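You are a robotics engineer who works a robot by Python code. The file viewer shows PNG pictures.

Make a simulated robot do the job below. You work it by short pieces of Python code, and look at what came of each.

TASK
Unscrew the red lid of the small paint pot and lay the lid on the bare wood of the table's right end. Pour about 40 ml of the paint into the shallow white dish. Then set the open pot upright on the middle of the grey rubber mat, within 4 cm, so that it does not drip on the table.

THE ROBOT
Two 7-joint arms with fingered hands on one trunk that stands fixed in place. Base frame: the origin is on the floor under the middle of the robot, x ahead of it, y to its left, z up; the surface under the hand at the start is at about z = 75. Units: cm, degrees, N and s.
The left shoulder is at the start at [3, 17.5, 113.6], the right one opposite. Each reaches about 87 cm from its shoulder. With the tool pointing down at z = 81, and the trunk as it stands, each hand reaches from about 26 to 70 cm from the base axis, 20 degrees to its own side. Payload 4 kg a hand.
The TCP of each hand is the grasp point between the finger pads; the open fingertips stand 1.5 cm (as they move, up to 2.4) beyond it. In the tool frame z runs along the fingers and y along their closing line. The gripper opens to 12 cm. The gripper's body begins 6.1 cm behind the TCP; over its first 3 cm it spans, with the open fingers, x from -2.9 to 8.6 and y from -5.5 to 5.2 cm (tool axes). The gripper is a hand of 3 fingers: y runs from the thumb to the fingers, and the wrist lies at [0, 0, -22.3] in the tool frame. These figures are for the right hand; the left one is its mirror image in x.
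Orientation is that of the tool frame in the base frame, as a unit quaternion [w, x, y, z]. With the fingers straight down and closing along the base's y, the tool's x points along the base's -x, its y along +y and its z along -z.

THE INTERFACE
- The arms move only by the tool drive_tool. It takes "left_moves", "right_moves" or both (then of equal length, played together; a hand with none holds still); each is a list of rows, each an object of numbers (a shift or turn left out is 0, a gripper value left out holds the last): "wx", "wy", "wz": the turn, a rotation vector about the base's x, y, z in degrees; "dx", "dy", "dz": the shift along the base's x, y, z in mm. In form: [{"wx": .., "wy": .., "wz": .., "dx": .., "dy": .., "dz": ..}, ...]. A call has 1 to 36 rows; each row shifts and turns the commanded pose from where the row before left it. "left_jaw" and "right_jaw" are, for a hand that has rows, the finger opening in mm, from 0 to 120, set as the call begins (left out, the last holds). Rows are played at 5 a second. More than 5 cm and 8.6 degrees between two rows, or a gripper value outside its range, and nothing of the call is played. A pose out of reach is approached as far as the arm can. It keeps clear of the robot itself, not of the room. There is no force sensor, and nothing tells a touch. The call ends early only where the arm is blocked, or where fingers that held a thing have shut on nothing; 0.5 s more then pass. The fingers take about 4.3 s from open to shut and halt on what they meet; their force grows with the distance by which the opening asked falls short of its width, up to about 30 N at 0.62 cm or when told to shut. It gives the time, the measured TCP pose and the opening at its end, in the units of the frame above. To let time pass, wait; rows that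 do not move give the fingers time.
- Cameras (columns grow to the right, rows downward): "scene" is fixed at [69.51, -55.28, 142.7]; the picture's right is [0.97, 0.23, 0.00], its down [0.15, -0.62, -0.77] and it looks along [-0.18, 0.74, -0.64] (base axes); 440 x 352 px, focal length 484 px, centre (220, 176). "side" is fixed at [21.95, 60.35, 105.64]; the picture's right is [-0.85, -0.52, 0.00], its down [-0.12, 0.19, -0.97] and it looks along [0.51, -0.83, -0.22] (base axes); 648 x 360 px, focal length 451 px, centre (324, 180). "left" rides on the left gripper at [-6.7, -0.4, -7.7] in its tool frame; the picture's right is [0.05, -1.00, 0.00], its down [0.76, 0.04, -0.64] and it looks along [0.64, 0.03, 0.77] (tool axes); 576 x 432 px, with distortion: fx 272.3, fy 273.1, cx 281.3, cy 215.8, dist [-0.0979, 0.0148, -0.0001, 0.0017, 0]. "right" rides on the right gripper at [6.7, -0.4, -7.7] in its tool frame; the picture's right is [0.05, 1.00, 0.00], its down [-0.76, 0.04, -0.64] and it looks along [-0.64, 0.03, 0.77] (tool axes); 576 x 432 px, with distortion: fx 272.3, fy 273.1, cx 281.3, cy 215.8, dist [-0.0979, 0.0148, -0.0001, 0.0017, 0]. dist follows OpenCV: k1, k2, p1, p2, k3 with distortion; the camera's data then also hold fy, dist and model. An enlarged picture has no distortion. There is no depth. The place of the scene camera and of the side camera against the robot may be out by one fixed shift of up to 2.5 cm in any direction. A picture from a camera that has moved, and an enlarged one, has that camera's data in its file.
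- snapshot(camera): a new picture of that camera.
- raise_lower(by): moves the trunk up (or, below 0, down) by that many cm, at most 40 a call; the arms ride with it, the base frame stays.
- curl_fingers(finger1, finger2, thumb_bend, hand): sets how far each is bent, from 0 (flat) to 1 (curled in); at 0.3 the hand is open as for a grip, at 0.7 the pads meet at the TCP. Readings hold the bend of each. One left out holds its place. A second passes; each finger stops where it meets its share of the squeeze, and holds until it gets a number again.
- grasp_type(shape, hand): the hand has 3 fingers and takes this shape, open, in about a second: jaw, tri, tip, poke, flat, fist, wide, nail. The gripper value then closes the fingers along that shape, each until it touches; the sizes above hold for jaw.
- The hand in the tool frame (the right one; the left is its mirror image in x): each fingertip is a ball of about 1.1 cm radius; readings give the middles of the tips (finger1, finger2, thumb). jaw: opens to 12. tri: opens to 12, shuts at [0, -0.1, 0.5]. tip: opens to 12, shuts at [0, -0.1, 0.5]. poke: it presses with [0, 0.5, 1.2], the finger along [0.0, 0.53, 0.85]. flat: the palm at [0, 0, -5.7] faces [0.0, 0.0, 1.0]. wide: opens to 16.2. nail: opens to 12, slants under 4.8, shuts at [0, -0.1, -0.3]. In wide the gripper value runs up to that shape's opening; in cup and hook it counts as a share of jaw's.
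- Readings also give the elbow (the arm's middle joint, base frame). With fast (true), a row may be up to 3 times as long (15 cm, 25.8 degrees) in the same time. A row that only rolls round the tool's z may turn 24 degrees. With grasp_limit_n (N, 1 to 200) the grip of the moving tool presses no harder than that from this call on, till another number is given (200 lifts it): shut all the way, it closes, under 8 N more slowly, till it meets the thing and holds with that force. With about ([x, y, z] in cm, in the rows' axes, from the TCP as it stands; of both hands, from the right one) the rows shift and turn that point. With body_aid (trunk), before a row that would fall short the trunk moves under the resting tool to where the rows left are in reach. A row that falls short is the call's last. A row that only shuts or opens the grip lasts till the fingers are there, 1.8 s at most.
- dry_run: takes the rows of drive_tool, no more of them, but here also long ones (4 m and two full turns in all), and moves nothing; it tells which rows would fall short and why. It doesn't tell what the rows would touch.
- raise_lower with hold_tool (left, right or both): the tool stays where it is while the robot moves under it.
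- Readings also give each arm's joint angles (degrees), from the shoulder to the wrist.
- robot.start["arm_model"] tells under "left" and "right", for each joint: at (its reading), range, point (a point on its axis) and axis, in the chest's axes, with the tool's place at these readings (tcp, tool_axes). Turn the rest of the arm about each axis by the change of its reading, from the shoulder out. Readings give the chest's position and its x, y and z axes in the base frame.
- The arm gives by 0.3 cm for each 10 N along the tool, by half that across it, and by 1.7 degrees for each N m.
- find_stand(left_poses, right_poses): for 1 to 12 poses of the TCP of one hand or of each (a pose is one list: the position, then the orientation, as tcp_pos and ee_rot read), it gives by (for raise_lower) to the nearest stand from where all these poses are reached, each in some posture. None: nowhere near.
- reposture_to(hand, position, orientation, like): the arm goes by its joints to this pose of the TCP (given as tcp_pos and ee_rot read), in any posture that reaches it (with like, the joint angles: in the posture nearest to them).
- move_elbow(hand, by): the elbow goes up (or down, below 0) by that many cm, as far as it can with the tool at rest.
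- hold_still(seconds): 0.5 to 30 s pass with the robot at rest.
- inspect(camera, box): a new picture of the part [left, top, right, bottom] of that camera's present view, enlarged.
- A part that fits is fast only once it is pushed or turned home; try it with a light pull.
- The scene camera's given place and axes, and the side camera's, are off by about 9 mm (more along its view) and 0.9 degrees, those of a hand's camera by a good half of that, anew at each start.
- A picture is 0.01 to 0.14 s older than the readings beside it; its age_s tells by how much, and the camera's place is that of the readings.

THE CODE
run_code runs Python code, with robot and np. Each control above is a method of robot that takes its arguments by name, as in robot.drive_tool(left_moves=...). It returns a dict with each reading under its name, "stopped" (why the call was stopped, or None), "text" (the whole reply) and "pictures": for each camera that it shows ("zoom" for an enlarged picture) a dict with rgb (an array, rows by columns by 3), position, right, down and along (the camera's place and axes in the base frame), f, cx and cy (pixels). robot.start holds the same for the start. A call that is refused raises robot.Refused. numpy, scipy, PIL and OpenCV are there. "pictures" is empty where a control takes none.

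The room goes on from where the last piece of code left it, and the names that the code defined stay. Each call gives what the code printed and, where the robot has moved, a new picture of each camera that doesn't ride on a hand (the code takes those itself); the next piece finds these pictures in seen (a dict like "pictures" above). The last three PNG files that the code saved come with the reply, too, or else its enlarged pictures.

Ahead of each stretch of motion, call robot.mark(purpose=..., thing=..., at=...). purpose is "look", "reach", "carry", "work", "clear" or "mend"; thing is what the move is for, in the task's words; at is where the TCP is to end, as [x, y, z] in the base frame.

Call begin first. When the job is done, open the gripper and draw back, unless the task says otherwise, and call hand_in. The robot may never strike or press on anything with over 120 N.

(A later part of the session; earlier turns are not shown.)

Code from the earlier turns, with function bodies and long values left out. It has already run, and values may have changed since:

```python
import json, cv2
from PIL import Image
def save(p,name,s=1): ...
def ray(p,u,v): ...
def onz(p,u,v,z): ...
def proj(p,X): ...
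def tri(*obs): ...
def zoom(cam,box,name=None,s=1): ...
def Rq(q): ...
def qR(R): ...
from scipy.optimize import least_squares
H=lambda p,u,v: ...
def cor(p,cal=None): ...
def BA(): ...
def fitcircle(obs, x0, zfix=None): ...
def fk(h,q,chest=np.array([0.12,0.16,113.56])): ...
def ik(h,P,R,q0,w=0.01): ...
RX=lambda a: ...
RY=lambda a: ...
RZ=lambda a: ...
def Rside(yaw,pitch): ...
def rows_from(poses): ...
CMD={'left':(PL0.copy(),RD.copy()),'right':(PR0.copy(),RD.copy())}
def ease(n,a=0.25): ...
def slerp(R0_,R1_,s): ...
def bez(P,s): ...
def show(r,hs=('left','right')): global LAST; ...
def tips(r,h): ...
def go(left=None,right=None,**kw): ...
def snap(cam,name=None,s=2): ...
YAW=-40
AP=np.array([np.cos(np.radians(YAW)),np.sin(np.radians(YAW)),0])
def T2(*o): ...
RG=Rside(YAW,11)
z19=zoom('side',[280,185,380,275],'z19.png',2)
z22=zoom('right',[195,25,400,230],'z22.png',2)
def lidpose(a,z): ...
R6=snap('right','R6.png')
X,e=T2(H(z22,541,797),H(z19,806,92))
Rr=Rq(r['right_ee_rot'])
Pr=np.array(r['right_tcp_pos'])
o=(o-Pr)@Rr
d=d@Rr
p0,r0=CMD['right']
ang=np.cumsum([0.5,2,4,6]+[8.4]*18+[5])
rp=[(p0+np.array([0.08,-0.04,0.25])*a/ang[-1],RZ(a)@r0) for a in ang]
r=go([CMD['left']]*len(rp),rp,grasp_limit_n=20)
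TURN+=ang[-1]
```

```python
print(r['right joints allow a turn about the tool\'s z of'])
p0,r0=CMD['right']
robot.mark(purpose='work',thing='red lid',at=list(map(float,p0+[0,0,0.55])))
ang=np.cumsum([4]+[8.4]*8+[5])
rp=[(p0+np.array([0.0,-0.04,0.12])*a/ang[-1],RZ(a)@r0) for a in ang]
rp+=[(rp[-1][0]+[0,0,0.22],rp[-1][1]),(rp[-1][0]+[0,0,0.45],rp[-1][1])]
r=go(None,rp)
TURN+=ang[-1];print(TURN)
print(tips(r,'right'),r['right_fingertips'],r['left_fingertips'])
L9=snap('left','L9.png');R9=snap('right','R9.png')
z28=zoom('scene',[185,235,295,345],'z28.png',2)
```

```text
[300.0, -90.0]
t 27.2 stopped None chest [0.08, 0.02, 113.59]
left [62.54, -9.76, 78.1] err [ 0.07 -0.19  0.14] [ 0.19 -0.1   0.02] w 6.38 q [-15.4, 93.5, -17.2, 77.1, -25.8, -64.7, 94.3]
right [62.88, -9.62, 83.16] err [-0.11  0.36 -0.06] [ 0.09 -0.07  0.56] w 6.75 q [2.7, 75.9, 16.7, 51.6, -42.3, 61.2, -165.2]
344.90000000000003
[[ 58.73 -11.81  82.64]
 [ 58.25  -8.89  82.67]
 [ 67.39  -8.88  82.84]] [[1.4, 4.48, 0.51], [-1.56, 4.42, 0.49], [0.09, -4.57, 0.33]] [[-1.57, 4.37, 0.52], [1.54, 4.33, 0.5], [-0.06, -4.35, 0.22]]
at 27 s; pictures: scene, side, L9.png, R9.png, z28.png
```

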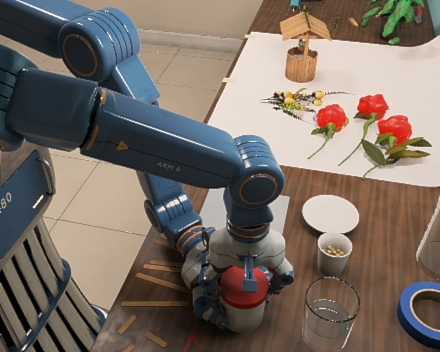

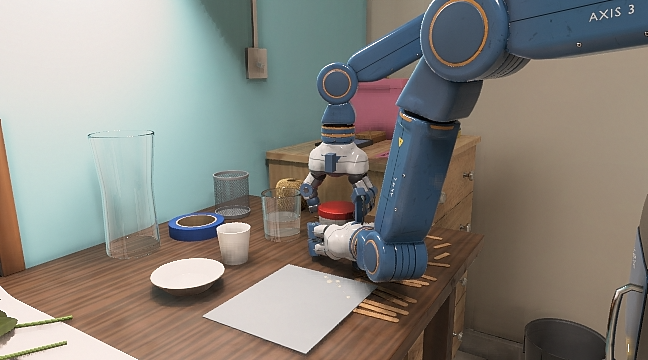

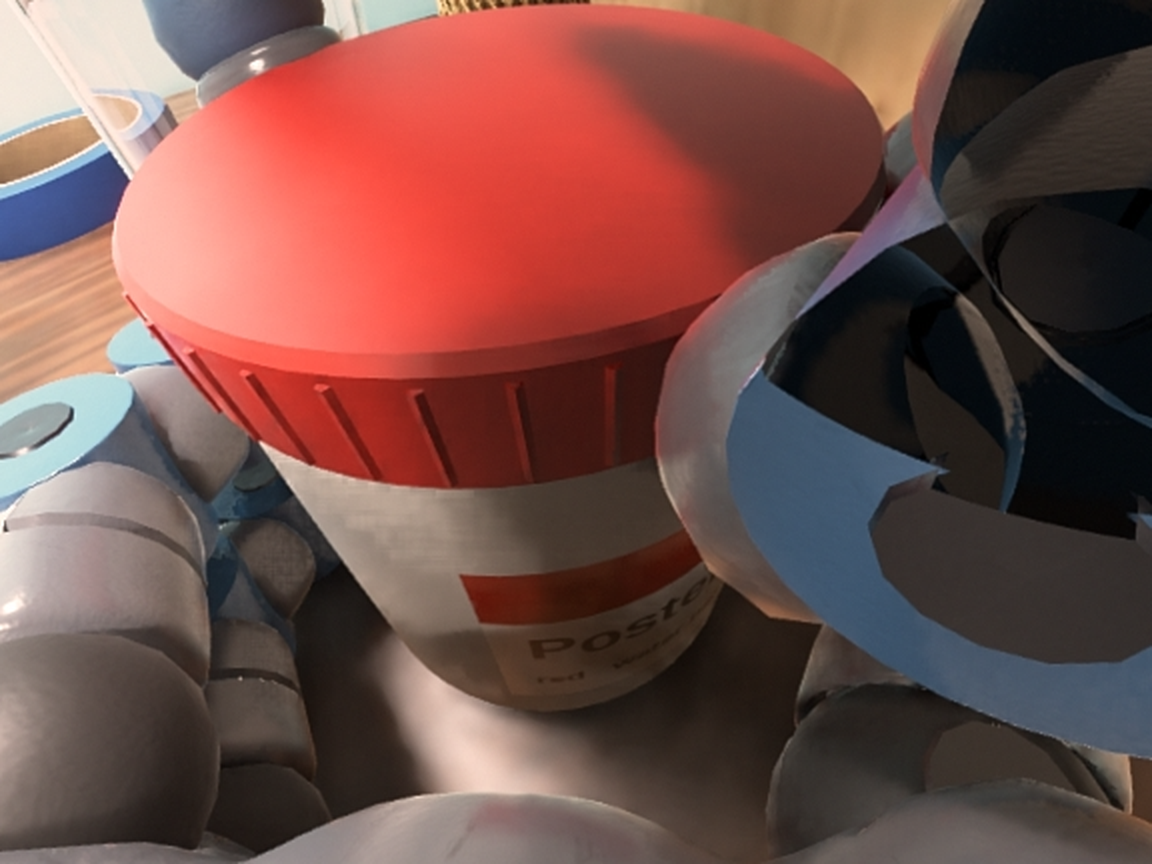

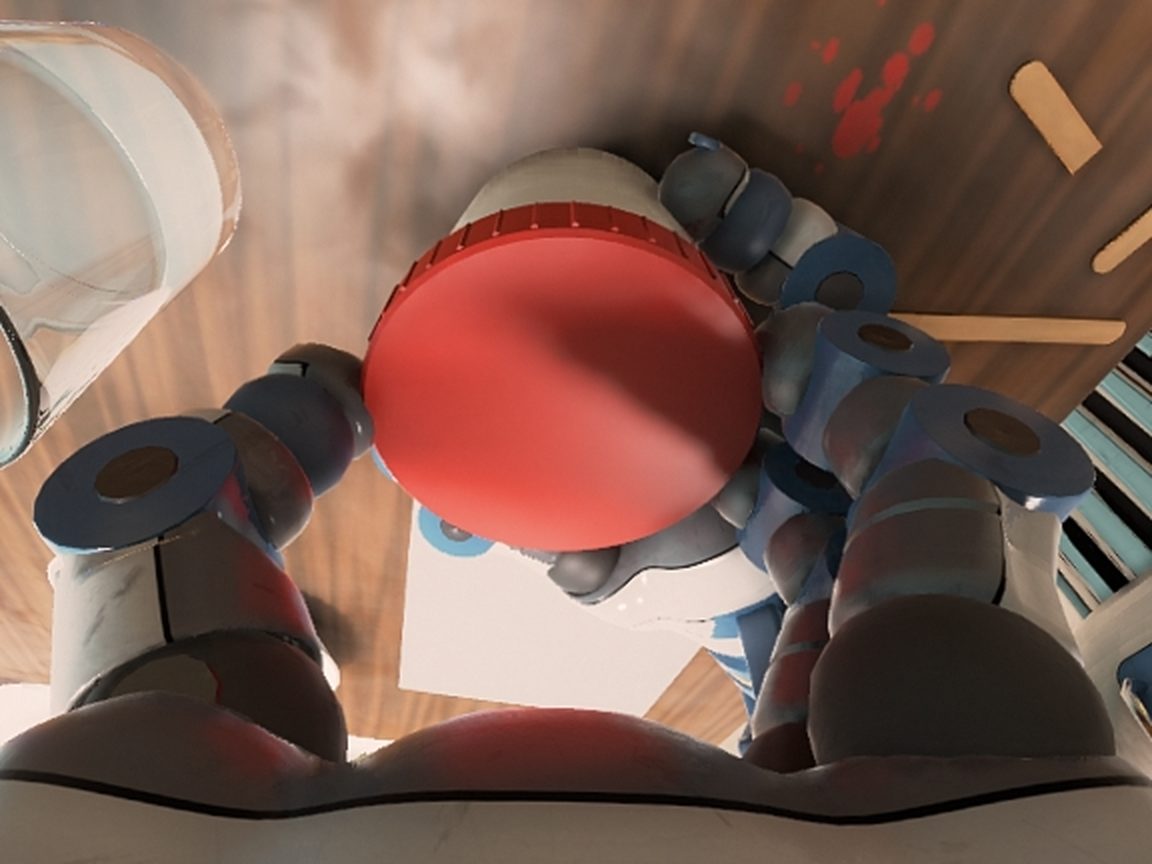

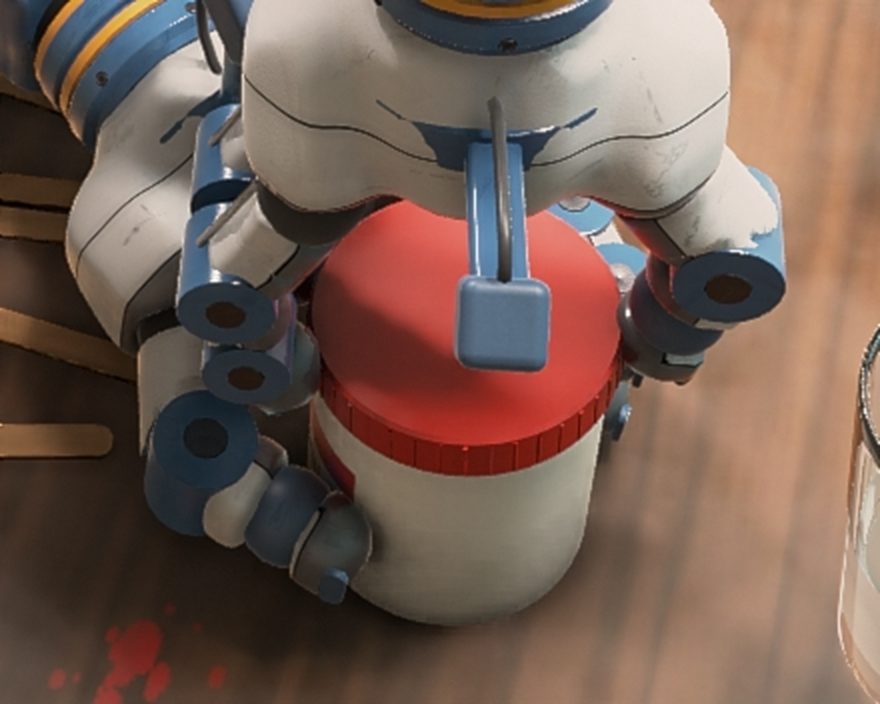

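```python
p0,r0=CMD['right']
LP=np.array([61.5,-27.0,79.5]);RLP=RZ(-25)@r0
robot.mark(purpose='carry',thing='red lid',at=[61.5,-27.0,76.7])
rp=[(p0+[0,0,0.4],r0),(p0+[0,0,1.1],r0),(p0+[0,0,2.0],r0)]
pa=rp[-1][0]
S=np.cumsum([1,1.3,1.6,1.8,1.8,1.8,1.8,1.6,1.3,1,0.6,0.3]);S/=S[-1]
rp+=[(bez([pa,pa+[0,-1,4],LP+[0,0,9],LP],s),slerp(r0,RLP,s)) for s in S]
print(robot.dry_run(right_moves=rows_from([CMD['right']]+rp))['text'])
r=go(None,rp)
L10=snap('left','L10.png');R10=snap('right','R10.png')
z29=zoom('scene',[200,255,290,345],'z29.png',2)
```

```text
every row is in reach
right fingertips at the last pose, as now bent (base frame): [[56.6, -27.2, 79.0], [57.5, -24.2, 79.0], [65.8, -28.1, 79.2]]
t 30.7 stopped None chest [0.09, 0.02, 113.59]
left [62.48, -9.57, 77.86] err [ 0.01  0.   -0.1 ] [ 0.12 -0.08  0.1 ] w 6.4 q [-15.2, 93.6, -17.2, 77.2, -25.8, -64.9, 94.3]
right [61.41, -26.89, 79.57] err [-0.09  0.11  0.07] [ 0.16 -0.02  0.4 ] w 6.75 q [17.8, 71.9, 12.2, 54.6, -38.7, 55.2, -156.7]
at 31 s; pictures: scene, side, L10.png, R10.png, z29.png
```

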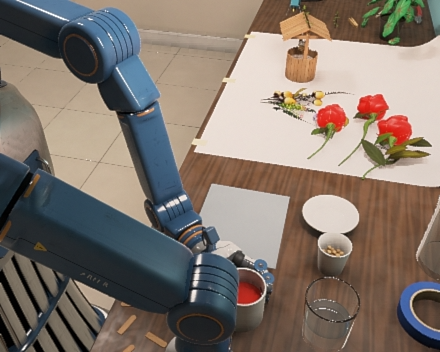

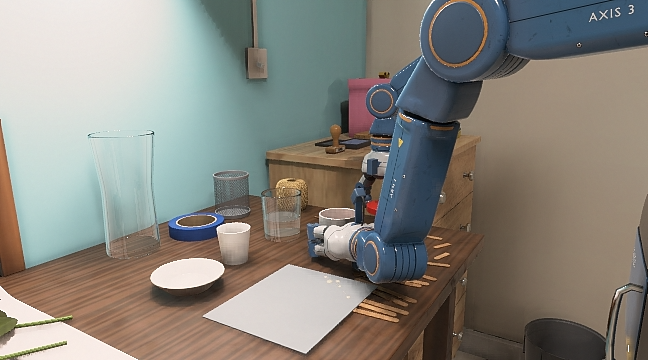

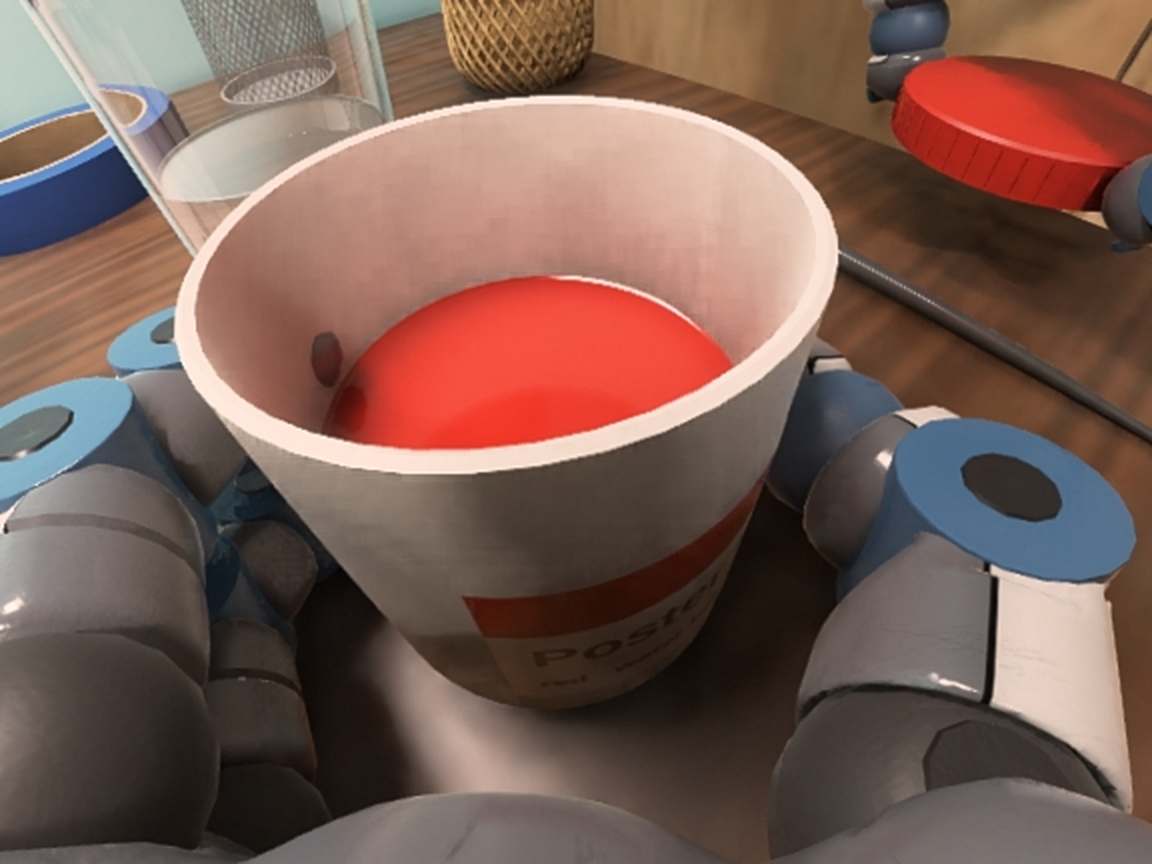

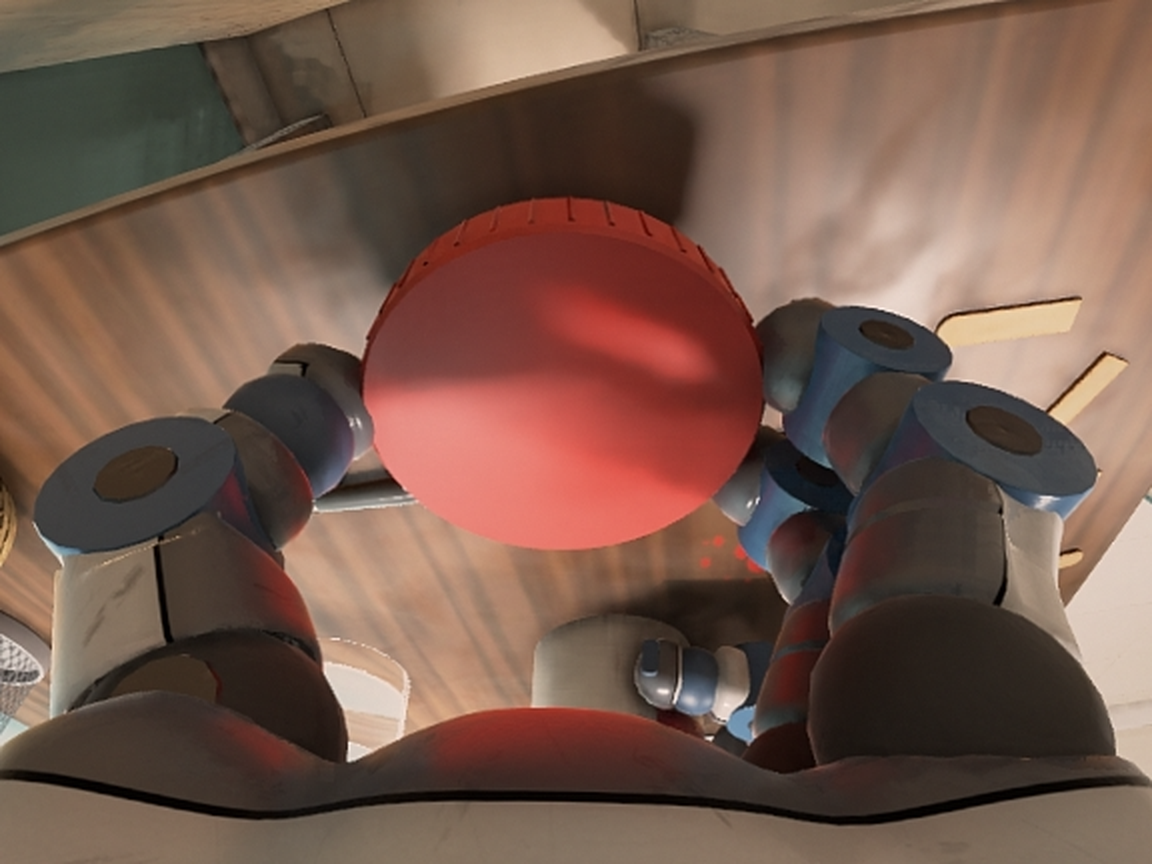

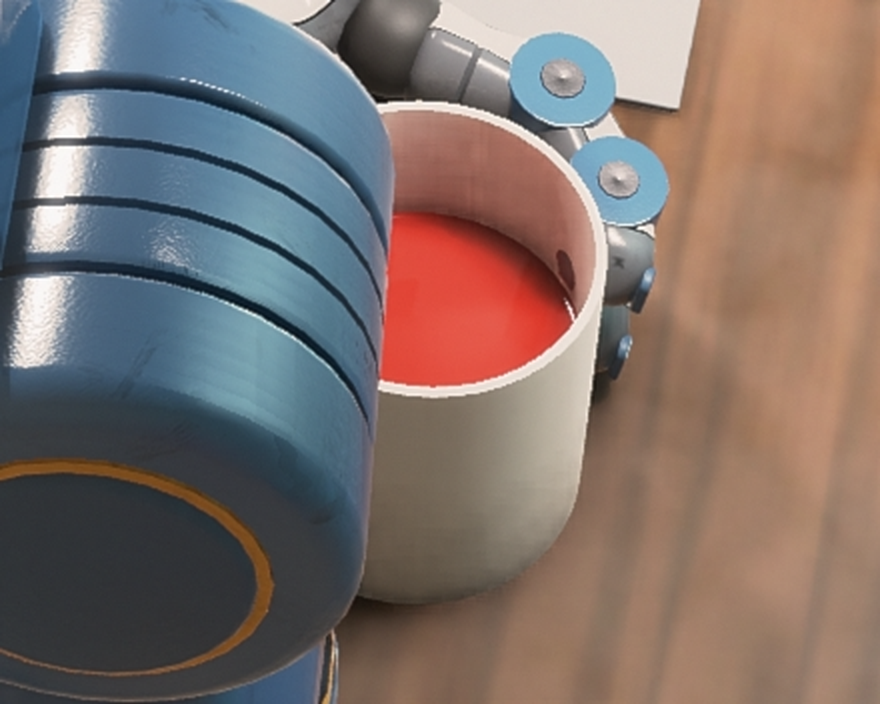

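```python
c=cor(R10)
for uv in [(100,213),(560,82),(900,19)]: print('edge',onz(c,uv[0]/2,uv[1]/2,75))
print('brush',onz(c,365/2,496/2,75.35),onz(cor(L10),1000/2,345/2,75.3),onz(cor(L10),860/2,270/2,75.35))
print('piece',onz(c,938/2,332/2,75.15))
print('lid top',fitcircle([(R10,np.array([(366,390),(565,231),(760,380),(565,549)])/2)],[61.4,-27,79.6,3.7],79.65))
```

```text
edge [ 71.47 -31.97  75.  ]
edge [ 60.18 -31.97  75.  ]
edge [ 53.46 -31.93  75.  ]
brush [ 68.74 -22.    75.35] [ 58.31 -21.61  75.3 ] [ 62.67 -21.72  75.35]
piece [ 51.42 -24.57  75.15]
lid top (array([ 61.13, -27.01,  79.2 ,   3.61]), 0.16)
at 31 s; pictures: none, as the robot has not moved
```

```python
p0,r0=CMD['right'];p1=np.array([61.5,-27.1,76.62])
robot.mark(purpose='carry',thing='red lid',at=list(map(float,p1)))
r=go(None,[(p0+(p1-p0)*s,r0) for s in (0.15,0.42,0.68,0.86,0.96,1.0)])
print(tips(r,'right'))
p2=np.array([55,-27.5,93.])
robot.mark(purpose='clear',thing='red lid',at=list(map(float,p2)))
r=go(None,[(p1,r0)],right_jaw=86)
R11=snap('right','R11.png')
r=go(None,[(bez([p1,p1+[0,0,8],p1+[-1,0,13],p2],s),r0) for s in ease(10,0.4)])
L12=snap('left','L12.png');R12=snap('right','R12.png')
```

```text
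t 32.7 stopped None chest [0.07, 0.03, 113.59]
left [62.47, -9.56, 77.86] err [ 0.    0.01 -0.1 ] [ 0.12 -0.08  0.1 ] w 6.4 q [-15.2, 93.6, -17.2, 77.2, -25.8, -64.9, 94.3]
right [61.27, -26.97, 76.67] err [-0.23  0.13  0.05] [0.09 0.07 0.56] w 6.7 q [18.4, 76.0, 11.9, 51.0, -39.0, 54.3, -157.7]
[[ 56.49 -27.37  76.2 ]
 [ 57.4  -24.4   76.07]
 [ 65.67 -28.2   76.33]]
t 34.2 stopped None chest [0.08, 0.03, 113.59]
left [62.47, -9.56, 77.86] err [ 0.    0.01 -0.1 ] [ 0.12 -0.08  0.1 ] w 6.4 q [-15.2, 93.6, -17.2, 77.2, -25.8, -64.9, 94.3]
right [61.26, -27.02, 76.59] err [-0.24  0.08 -0.03] [0.18 0.14 0.4 ] w 9.11 q [18.5, 76.0, 11.9, 50.9, -38.9, 54.4, -157.8]
t 36.7 stopped None chest [0.08, 0.02, 113.59]
left [62.47, -9.57, 77.85] err [ 0.    0.   -0.11] [ 0.12 -0.08  0.1 ] w 6.4 q [-15.2, 93.6, -17.2, 77.2, -25.8, -64.9, 94.3]
right [54.72, -27.31, 92.98] err [-0.28  0.19 -0.02] [ 0.16 -0.02  0.4 ] w 8.63 q [18.3, 45.6, 13.8, 83.2, -37.1, 54.9, -151.5]
at 37 s; pictures: scene, side, R11.png, L12.png, R12.png
```

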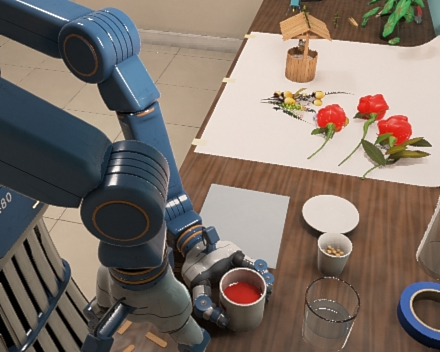

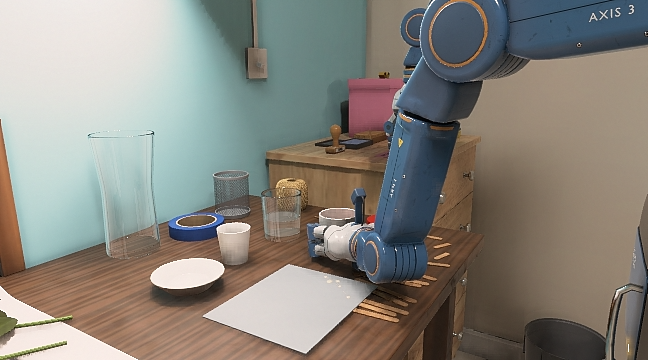

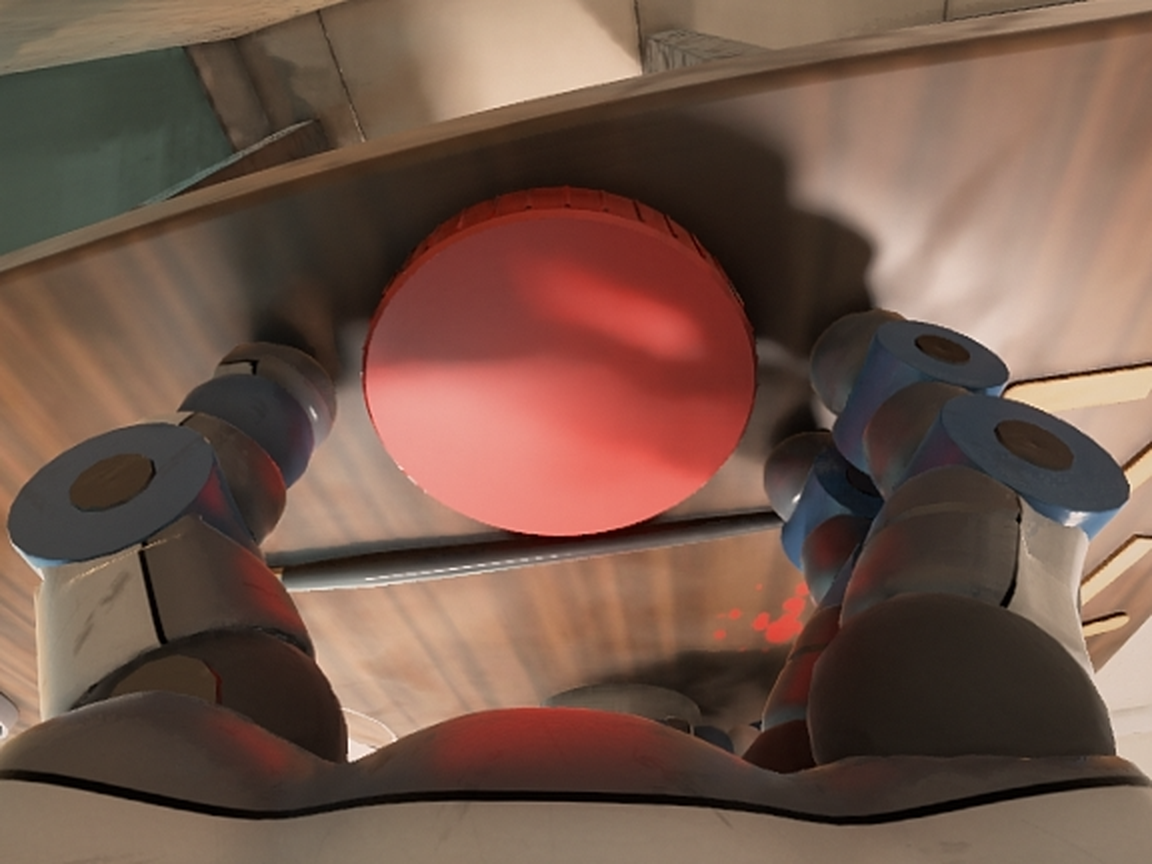

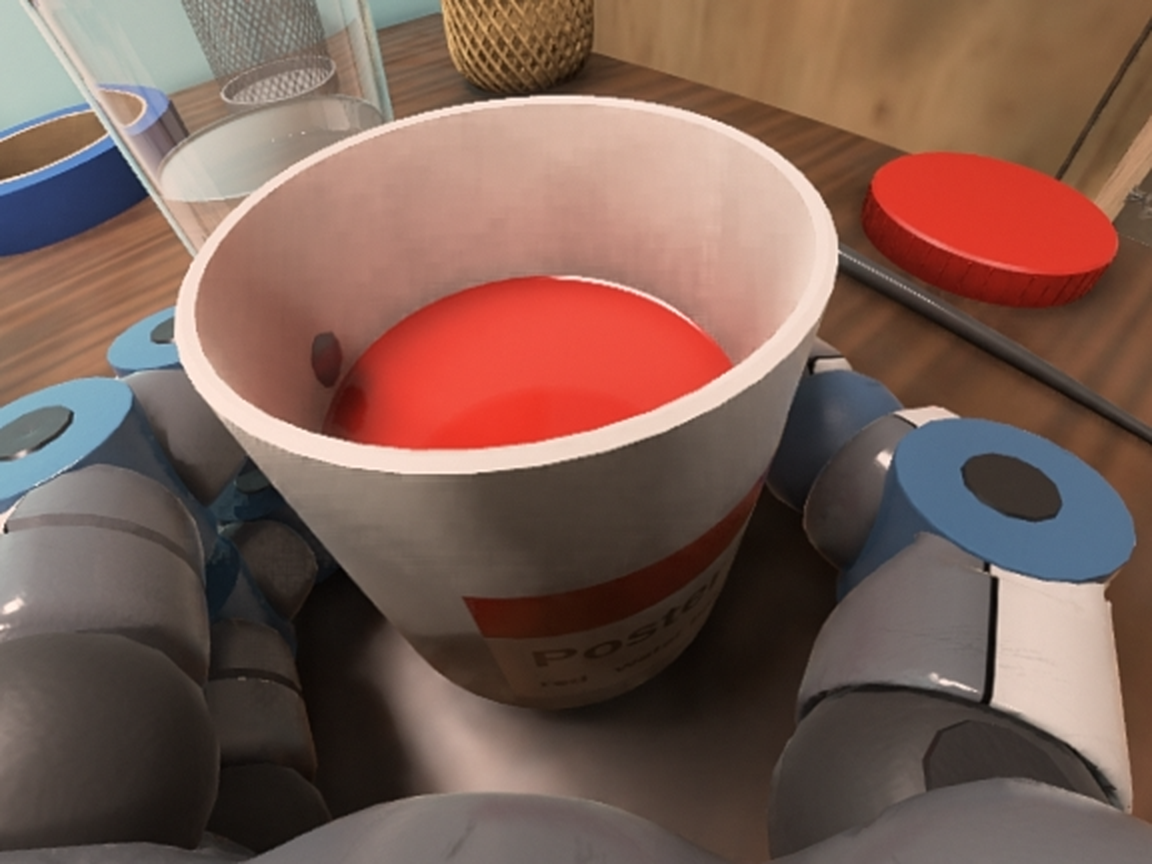

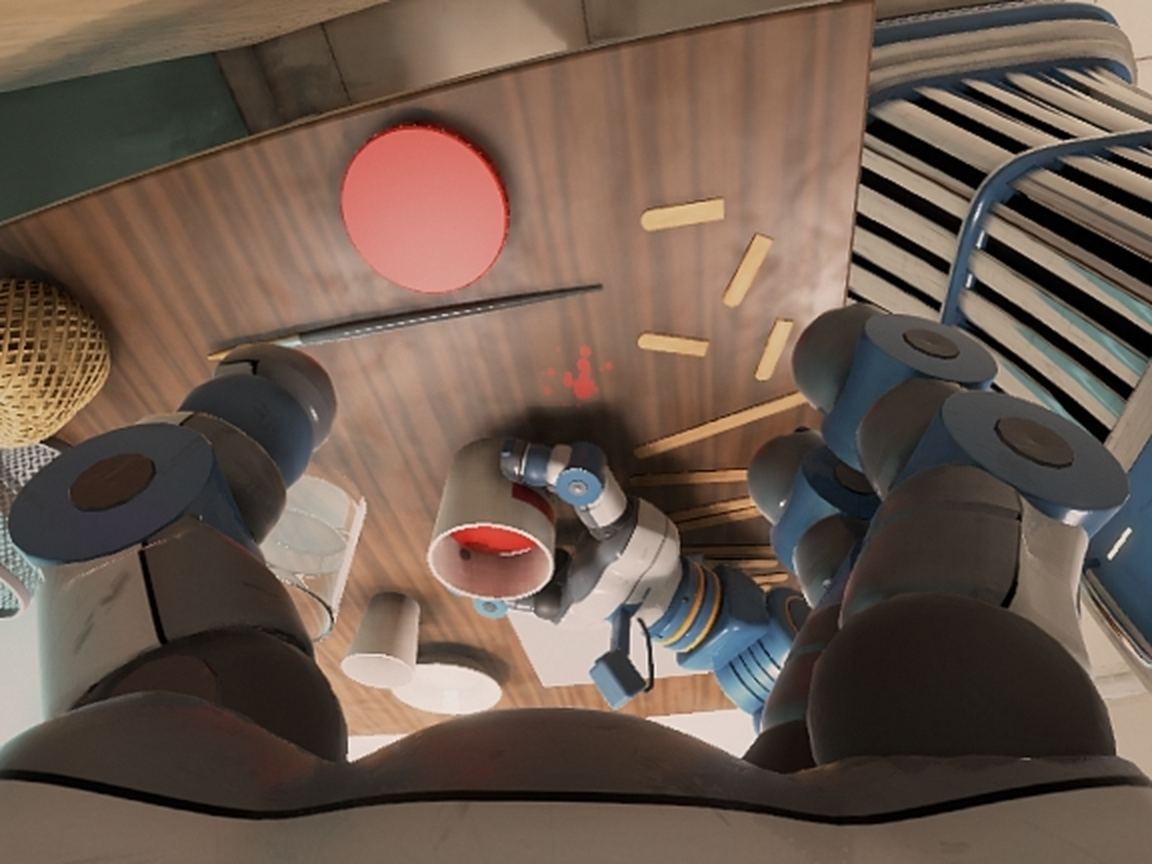

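```python
z30=zoom('scene',[205,262,280,335],'z30.png',2)
z31=zoom('scene',[294,186,368,245])
z32=zoom('side',[134,245,242,305])
def enh(p,name,lo,hi,s=2):
    a=np.array(p['rgb']).astype(np.float32);a=cv2.GaussianBlur(a,(0,0),0.8).mean(2)
    Image.fromarray(np.clip((a-lo)/(hi-lo)*255,0,255).astype(np.uint8)).resize((a.shape[1]*s,a.shape[0]*s),Image.BICUBIC).save(name)
for p,n in ((z31,'z31.png'),(z32,'z32.png')):
    a=np.array(p['rgb']).mean(2);h,w=a.shape;m=np.median(a[h//2-30:h//2+10,w//2-60:w//2+60]);print(m);enh(p,n,m-14,m+10)
```

```text
224.66666666666666
234.33333333333334
at 37 s; pictures: z30.png, z31.png, z32.png
```

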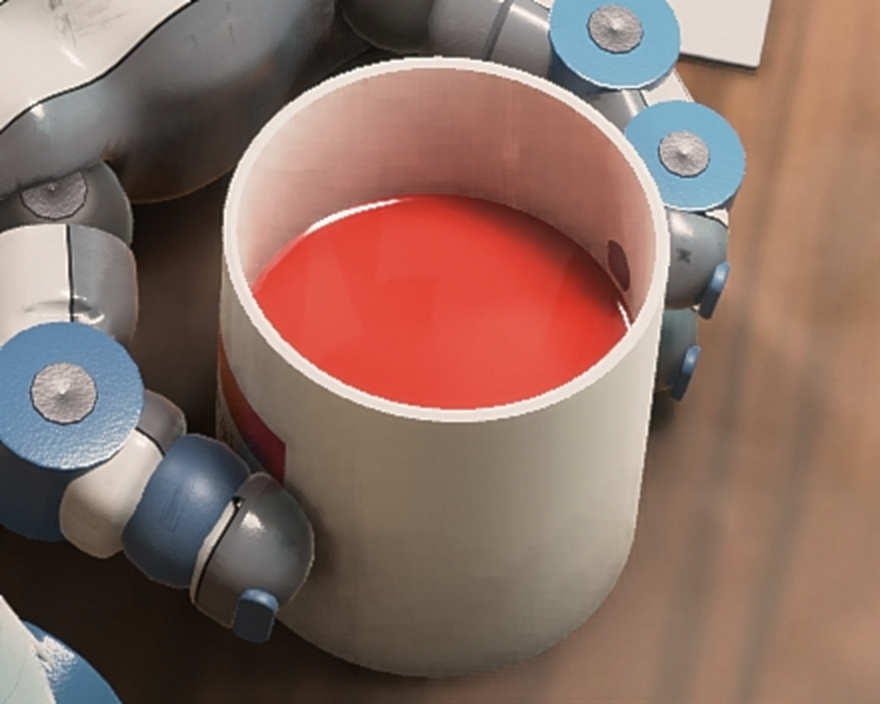

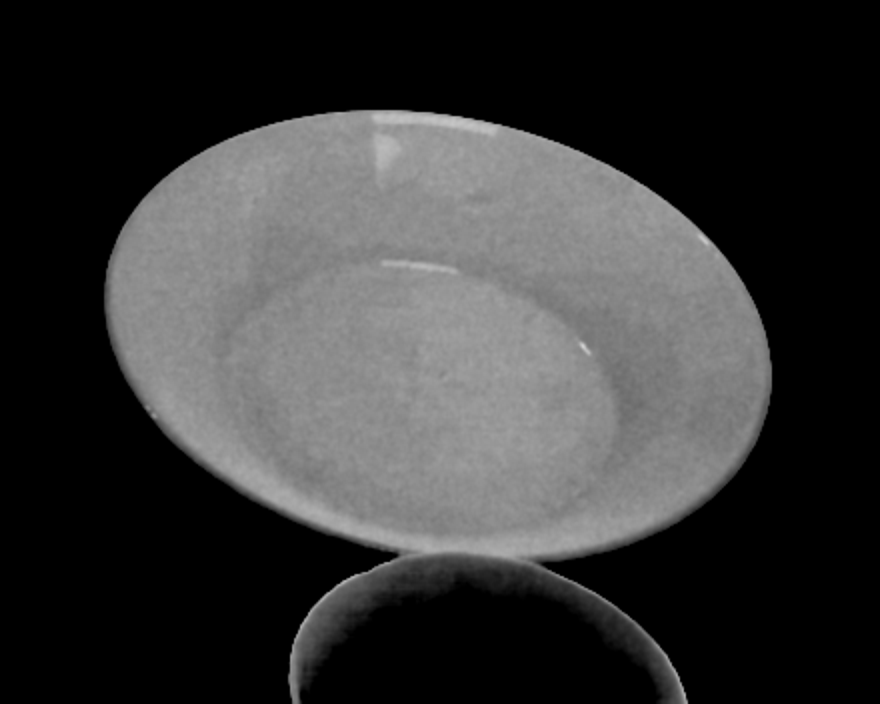

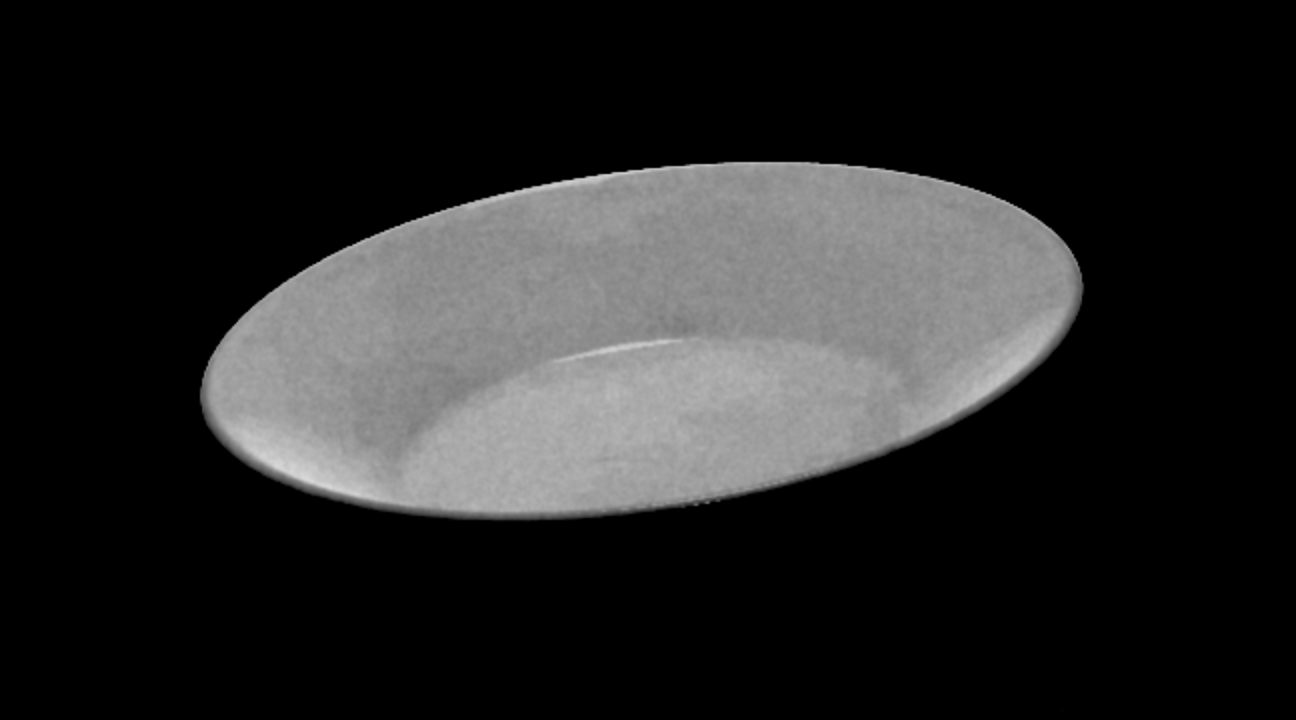

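```python
A2=lambda l:np.array(l)/2
DR=fitcircle([(z31,A2([(105,295),(390,110),(772,372),(200,153),(600,162),(200,465),(700,508),(320,530)])),(z32,A2([(201,395),(760,162),(1083,285),(520,518),(400,229),(950,181),(900,446),(300,486)]))],[75,15.5,77.5,5.5]);print('dish rim',DR)
DB=fitcircle([(z31,A2([(226,370),(420,264),(586,349),(618,420),(460,535),(290,280),(280,467),(570,505)])),(z32,A2([(402,465),(555,361),(680,340),(860,357),(903,400),(470,394)]))],[75,15.5,75.5,3.2]);print('dish bottom',DB)
z33=zoom('side',[305,195,370,240],'z33.png',2)
oo=[(z30,A2([(223,232),(440,57),(670,245),(455,421),(300,98),(600,112),(300,366),(600,378)]))]
oi=[(z30,A2([(236,232),(440,68),(657,245),(455,409)]))]
lo=[(L12,A2([(175,325),(560,96),(838,255),(440,474),(300,160),(750,141),(260,441),(700,413)]))]
li=[(L12,A2([(195,315),(560,104),(821,250),(440,448)]))]
ro=[(R12,A2([(428,557),(490,515),(554,557),(492,599)]))]
print('outer',fitcircle(oo+lo+ro,[63,-10,82,3.6]),fitcircle(oo+ro,[63,-10,82,3.6]),fitcircle(oo,[63,-10,82,3.6],82.15))
print('inner',fitcircle(oi+li,[63,-10,82,3.4]),fitcircle(oi,[63,-10,82,3.4],82.15))
def level(obs,c):
    def res(z):
        out=[]
        for p,uv in obs:
            for u,v in uv: out.append(np.linalg.norm(onz(cor(p),u,v,z[0])[:2]-c[:2])-c[3])
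        return np.array(out)
    s=least_squares(res,[79.]);return s.x,s.fun
print(level([(z30,A2([(255,285),(330,215),(420,195),(520,214),(600,270),(632,322)]))],fitcircle(oi,[63,-10,82,3.4],82.15)[0]))
for zz in (82.0,82.15):
    c=fitcircle(li,[63,-10,82,3.4],zz)[0];print(zz,c,level([(L12,A2([(338,390),(420,311),(545,276),(640,292),(730,365)]))],c))
```

```text
dish rim (array([75.05, 15.44, 77.39,  5.4 ]), 0.84)
dish bottom (array([75.05, 15.5 , 75.8 ,  3.19]), 1.26)
outer (array([62.54, -9.37, 82.06,  3.62]), 1.78) (array([62.45, -9.04, 81.59,  3.64]), 1.4) (array([62.52, -9.46, 82.  ,  3.61]), 0.75)
inner (array([62.51, -9.39, 82.09,  3.41]), 1.31) (array([62.5 , -9.48, 82.  ,  3.4 ]), 0.11)
(array([78.77]), array([ 0.03,  0.08,  0.02, -0.04, -0.06, -0.06]))
82.0 [62.68 -9.47 82.68  3.52] (array([78.56]), array([-0.01, -0.01,  0.04, -0.  , -0.05]))
82.15 [62.44 -9.32 82.    3.35] (array([78.87]), array([-0.01, -0.01,  0.04, -0.  , -0.05]))
at 37 s; pictures: z33.png
```

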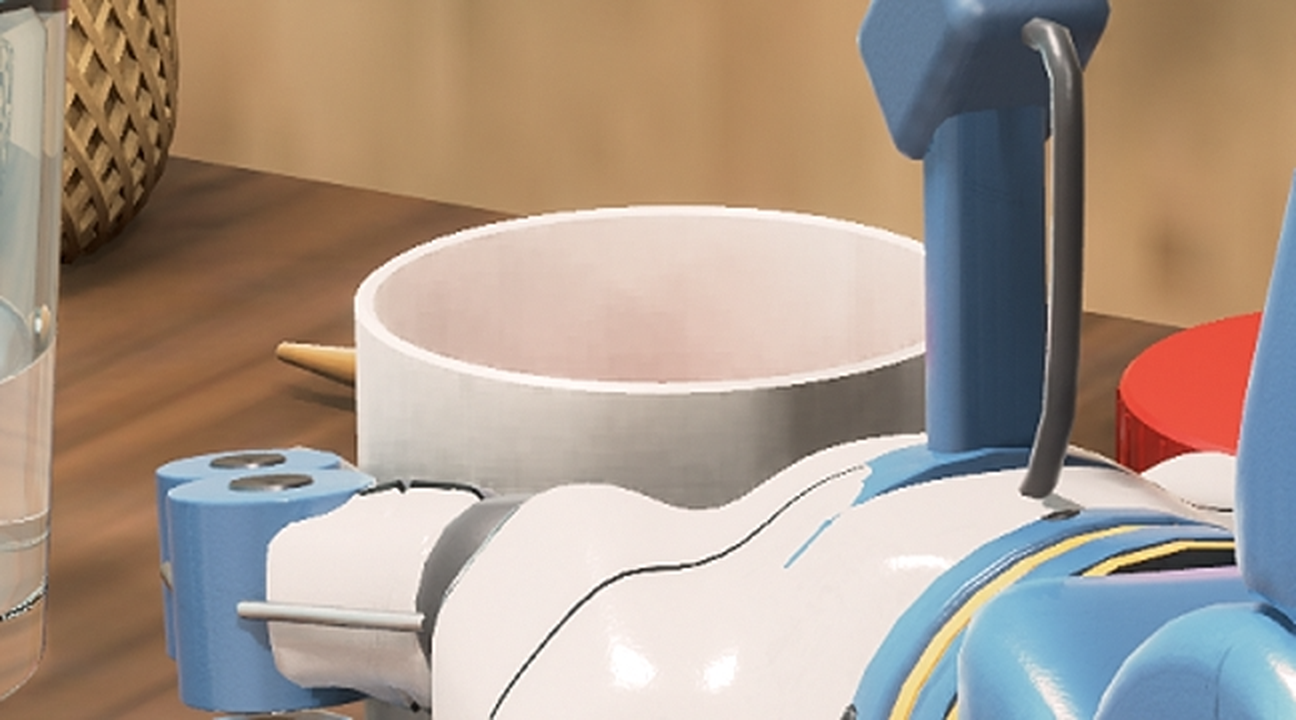

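```python
def remain(th,head=0,r_=3.4,Hh=6.9):
    x=np.linspace(-r_,r_,2001);w=2*np.sqrt(np.maximum(r_**2-x**2,0))
    h=np.maximum(0,Hh+head/np.cos(np.radians(th))-(r_-x)*np.tan(np.radians(th)))
    return (w*h).sum()*(x[1]-x[0])
V0=np.pi*3.4**2*(6.9-3.37)
print(V0,[(t,round(V0-remain(t),1)) for t in range(44,62,2)])
LIPOFF=np.array([3.55,0.1,4.2])
def pourpose(th):
    lip=np.array([74.3-0.08*max(0,45-th),15.45,78.25+7.1*np.cos(np.radians(th))])
    return lip-RY(th)@LIPOFF,Rside(0,11+th)
p0,r0=CMD['left'];p1,r1=pourpose(39);print(p1,pourpose(55)[0])
lp=[]
N=24
for i,s in enumerate(ease(N,0.4)):
    t=(i+1)/N;u=np.clip((t-0.4)/0.6,0,1);th=39*u*u*(3-2*u);v=np.clip((s-0.1)/0.9,0,1)
    lp.append((bez([p0,p0+[0,0,8],p1+[-4,-5,2],p1],s),Rside(YAW*(1-v),11+th)))
print(robot.dry_run(left_moves=rows_from([CMD['left']]+lp+[pourpose(t) for t in (45,50,55,62)]))['text'])
robot.mark(purpose='carry',thing='small paint pot',at=list(map(float,p1)))
r=go(lp)
L13=snap('left','L13.png')
z34=zoom('scene',[265,150,375,245],'z34.png',2)
z35=zoom('side',[130,195,290,310],'z35.png',2)
```

```text
128.19834309650795 [(44, np.float64(-3.1)), (46, np.float64(5.5)), (48, np.float64(14.3)), (50, np.float64(23.1)), (52, np.float64(31.7)), (54, np.float64(39.9)), (56, np.float64(47.8)), (58, np.float64(55.3)), (60, np.float64(62.5))]
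[68.42 15.35 82.74] [68.82 15.35 82.82]
every row is in reach
left fingertips at the last pose, as now bent (base frame): [[70.4, 19.7, 82.8], [67.5, 19.7, 81.8], [68.9, 11.0, 82.4]]
t 41.9 stopped None chest [0.07, -0.06, 113.61]
left [68.43, 15.42, 82.66] err [ 0.01  0.07 -0.08] [-0.11  0.23 -0.04] w 6.42 q [-12.1, 68.4, -23.6, 82.4, 0.9, -7.7, 92.3]
right [54.73, -27.3, 92.94] err [-0.27  0.2  -0.06] [0.  0.  0.4] w 8.63 q [18.3, 45.6, 13.8, 83.2, -37.1, 55.0, -151.5]
at 44 s; pictures: scene, side, L13.png, z34.png, z35.png
```

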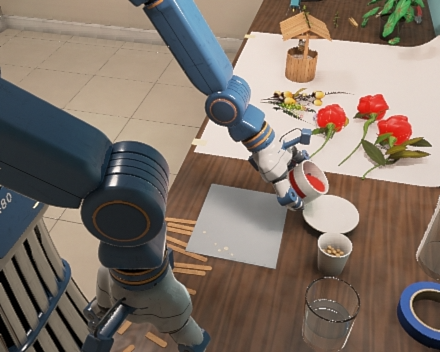

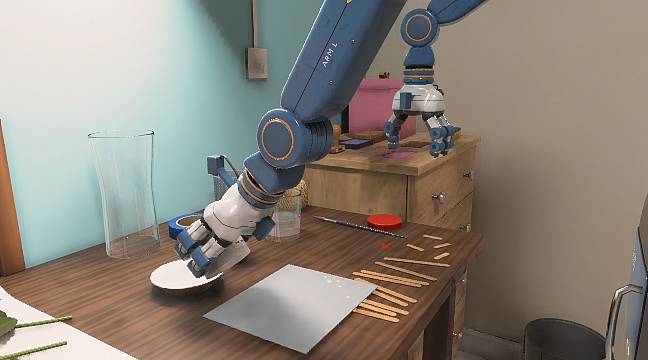

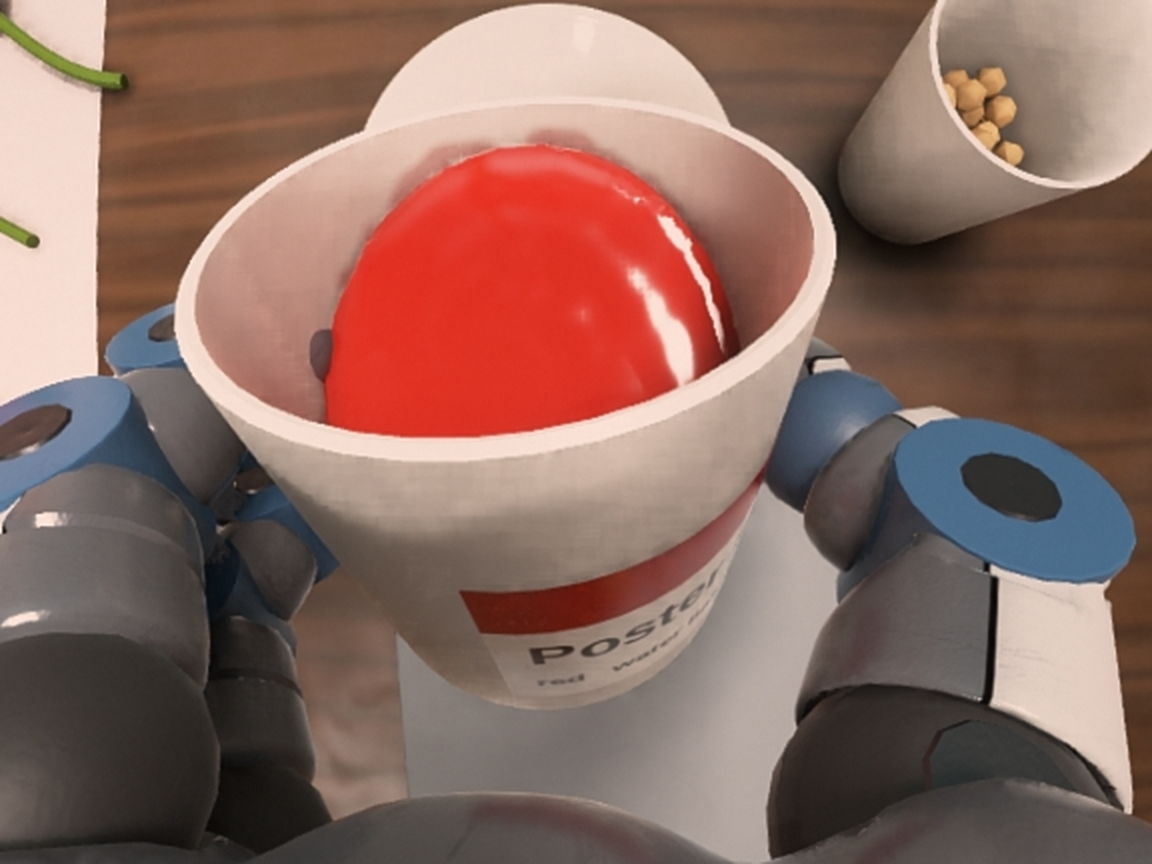

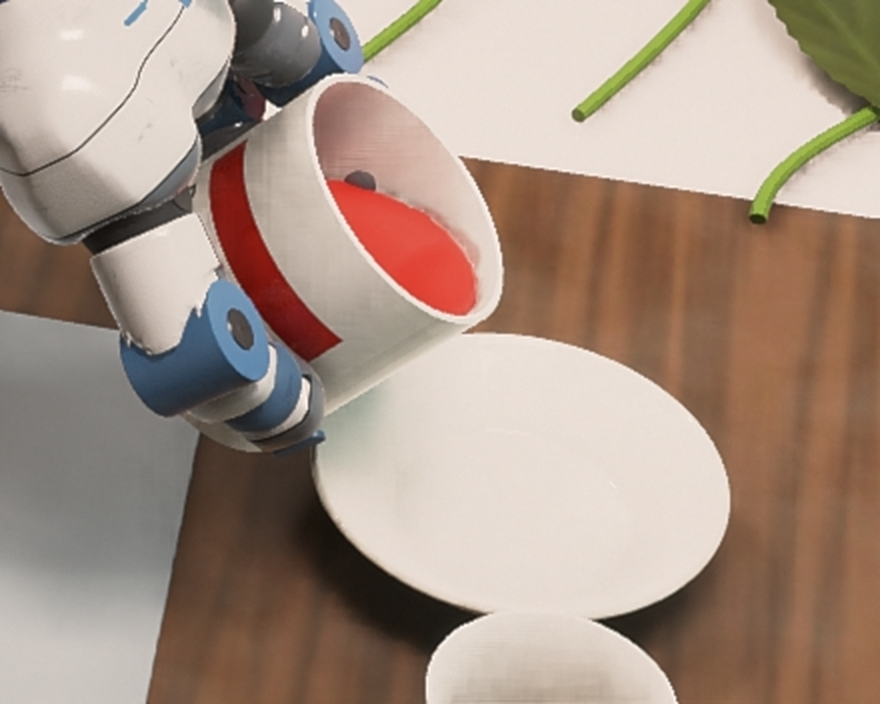

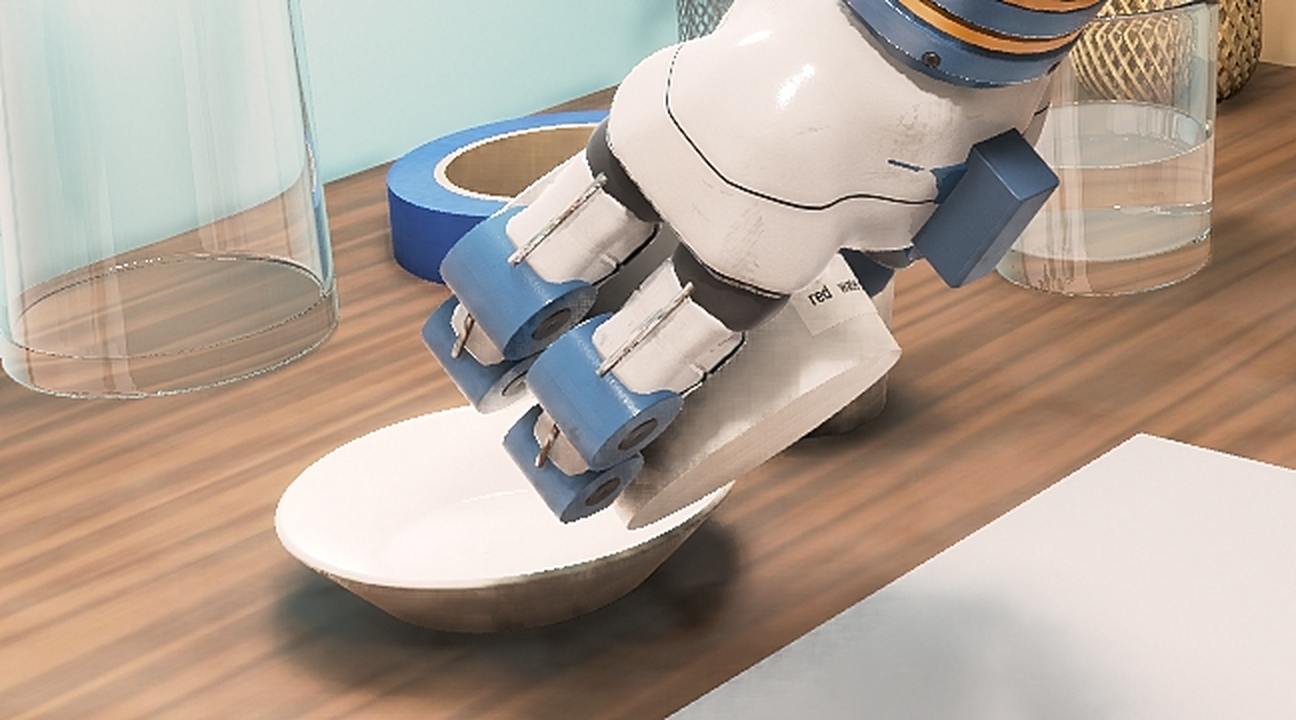

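```python
robot.mark(purpose='work',thing='paint into the shallow white dish',at=list(map(float,pourpose(54)[0])))
r=go([pourpose(t) for t in np.arange(40,50.1,1)]);TH=50
def mont(ps,name,s=1,cols=2):
    a=[np.array(p['rgb']).astype(np.uint8) for p in ps];h=max(x.shape[0] for x in a);w=max(x.shape[1] for x in a)
    M=np.zeros((h*((len(a)+cols-1)//cols),w*cols,3),np.uint8)
    for i,x in enumerate(a): M[i//cols*h:i//cols*h+x.shape[0],i%cols*w:i%cols*w+x.shape[1]]=x
    save({'rgb':M},name,s)
BOX=[265,150,375,245]
za=zoom('scene',BOX);la=snap('left')
r=robot.hold_still(seconds=1.0)
zb=zoom('scene',BOX);lb=snap('left')
mont([za,la,zb,lb],'m1.png')
```

```text
t 47.1 stopped None chest [0.06, -0.1, 113.61]
left [68.61, 15.28, 82.97] err [-0.19 -0.07  0.14] [-0.06 -0.07  0.22] w 6.42 q [-11.6, 69.6, -23.5, 72.2, 1.5, 11.8, 92.1]
right [54.72, -27.34, 92.93] err [-0.28  0.16 -0.07] [ 0.16 -0.02  0.4 ] w 8.63 q [18.3, 45.6, 13.8, 83.2, -37.1, 55.0, -151.5]
at 50 s; pictures: scene, side, m1.png
```

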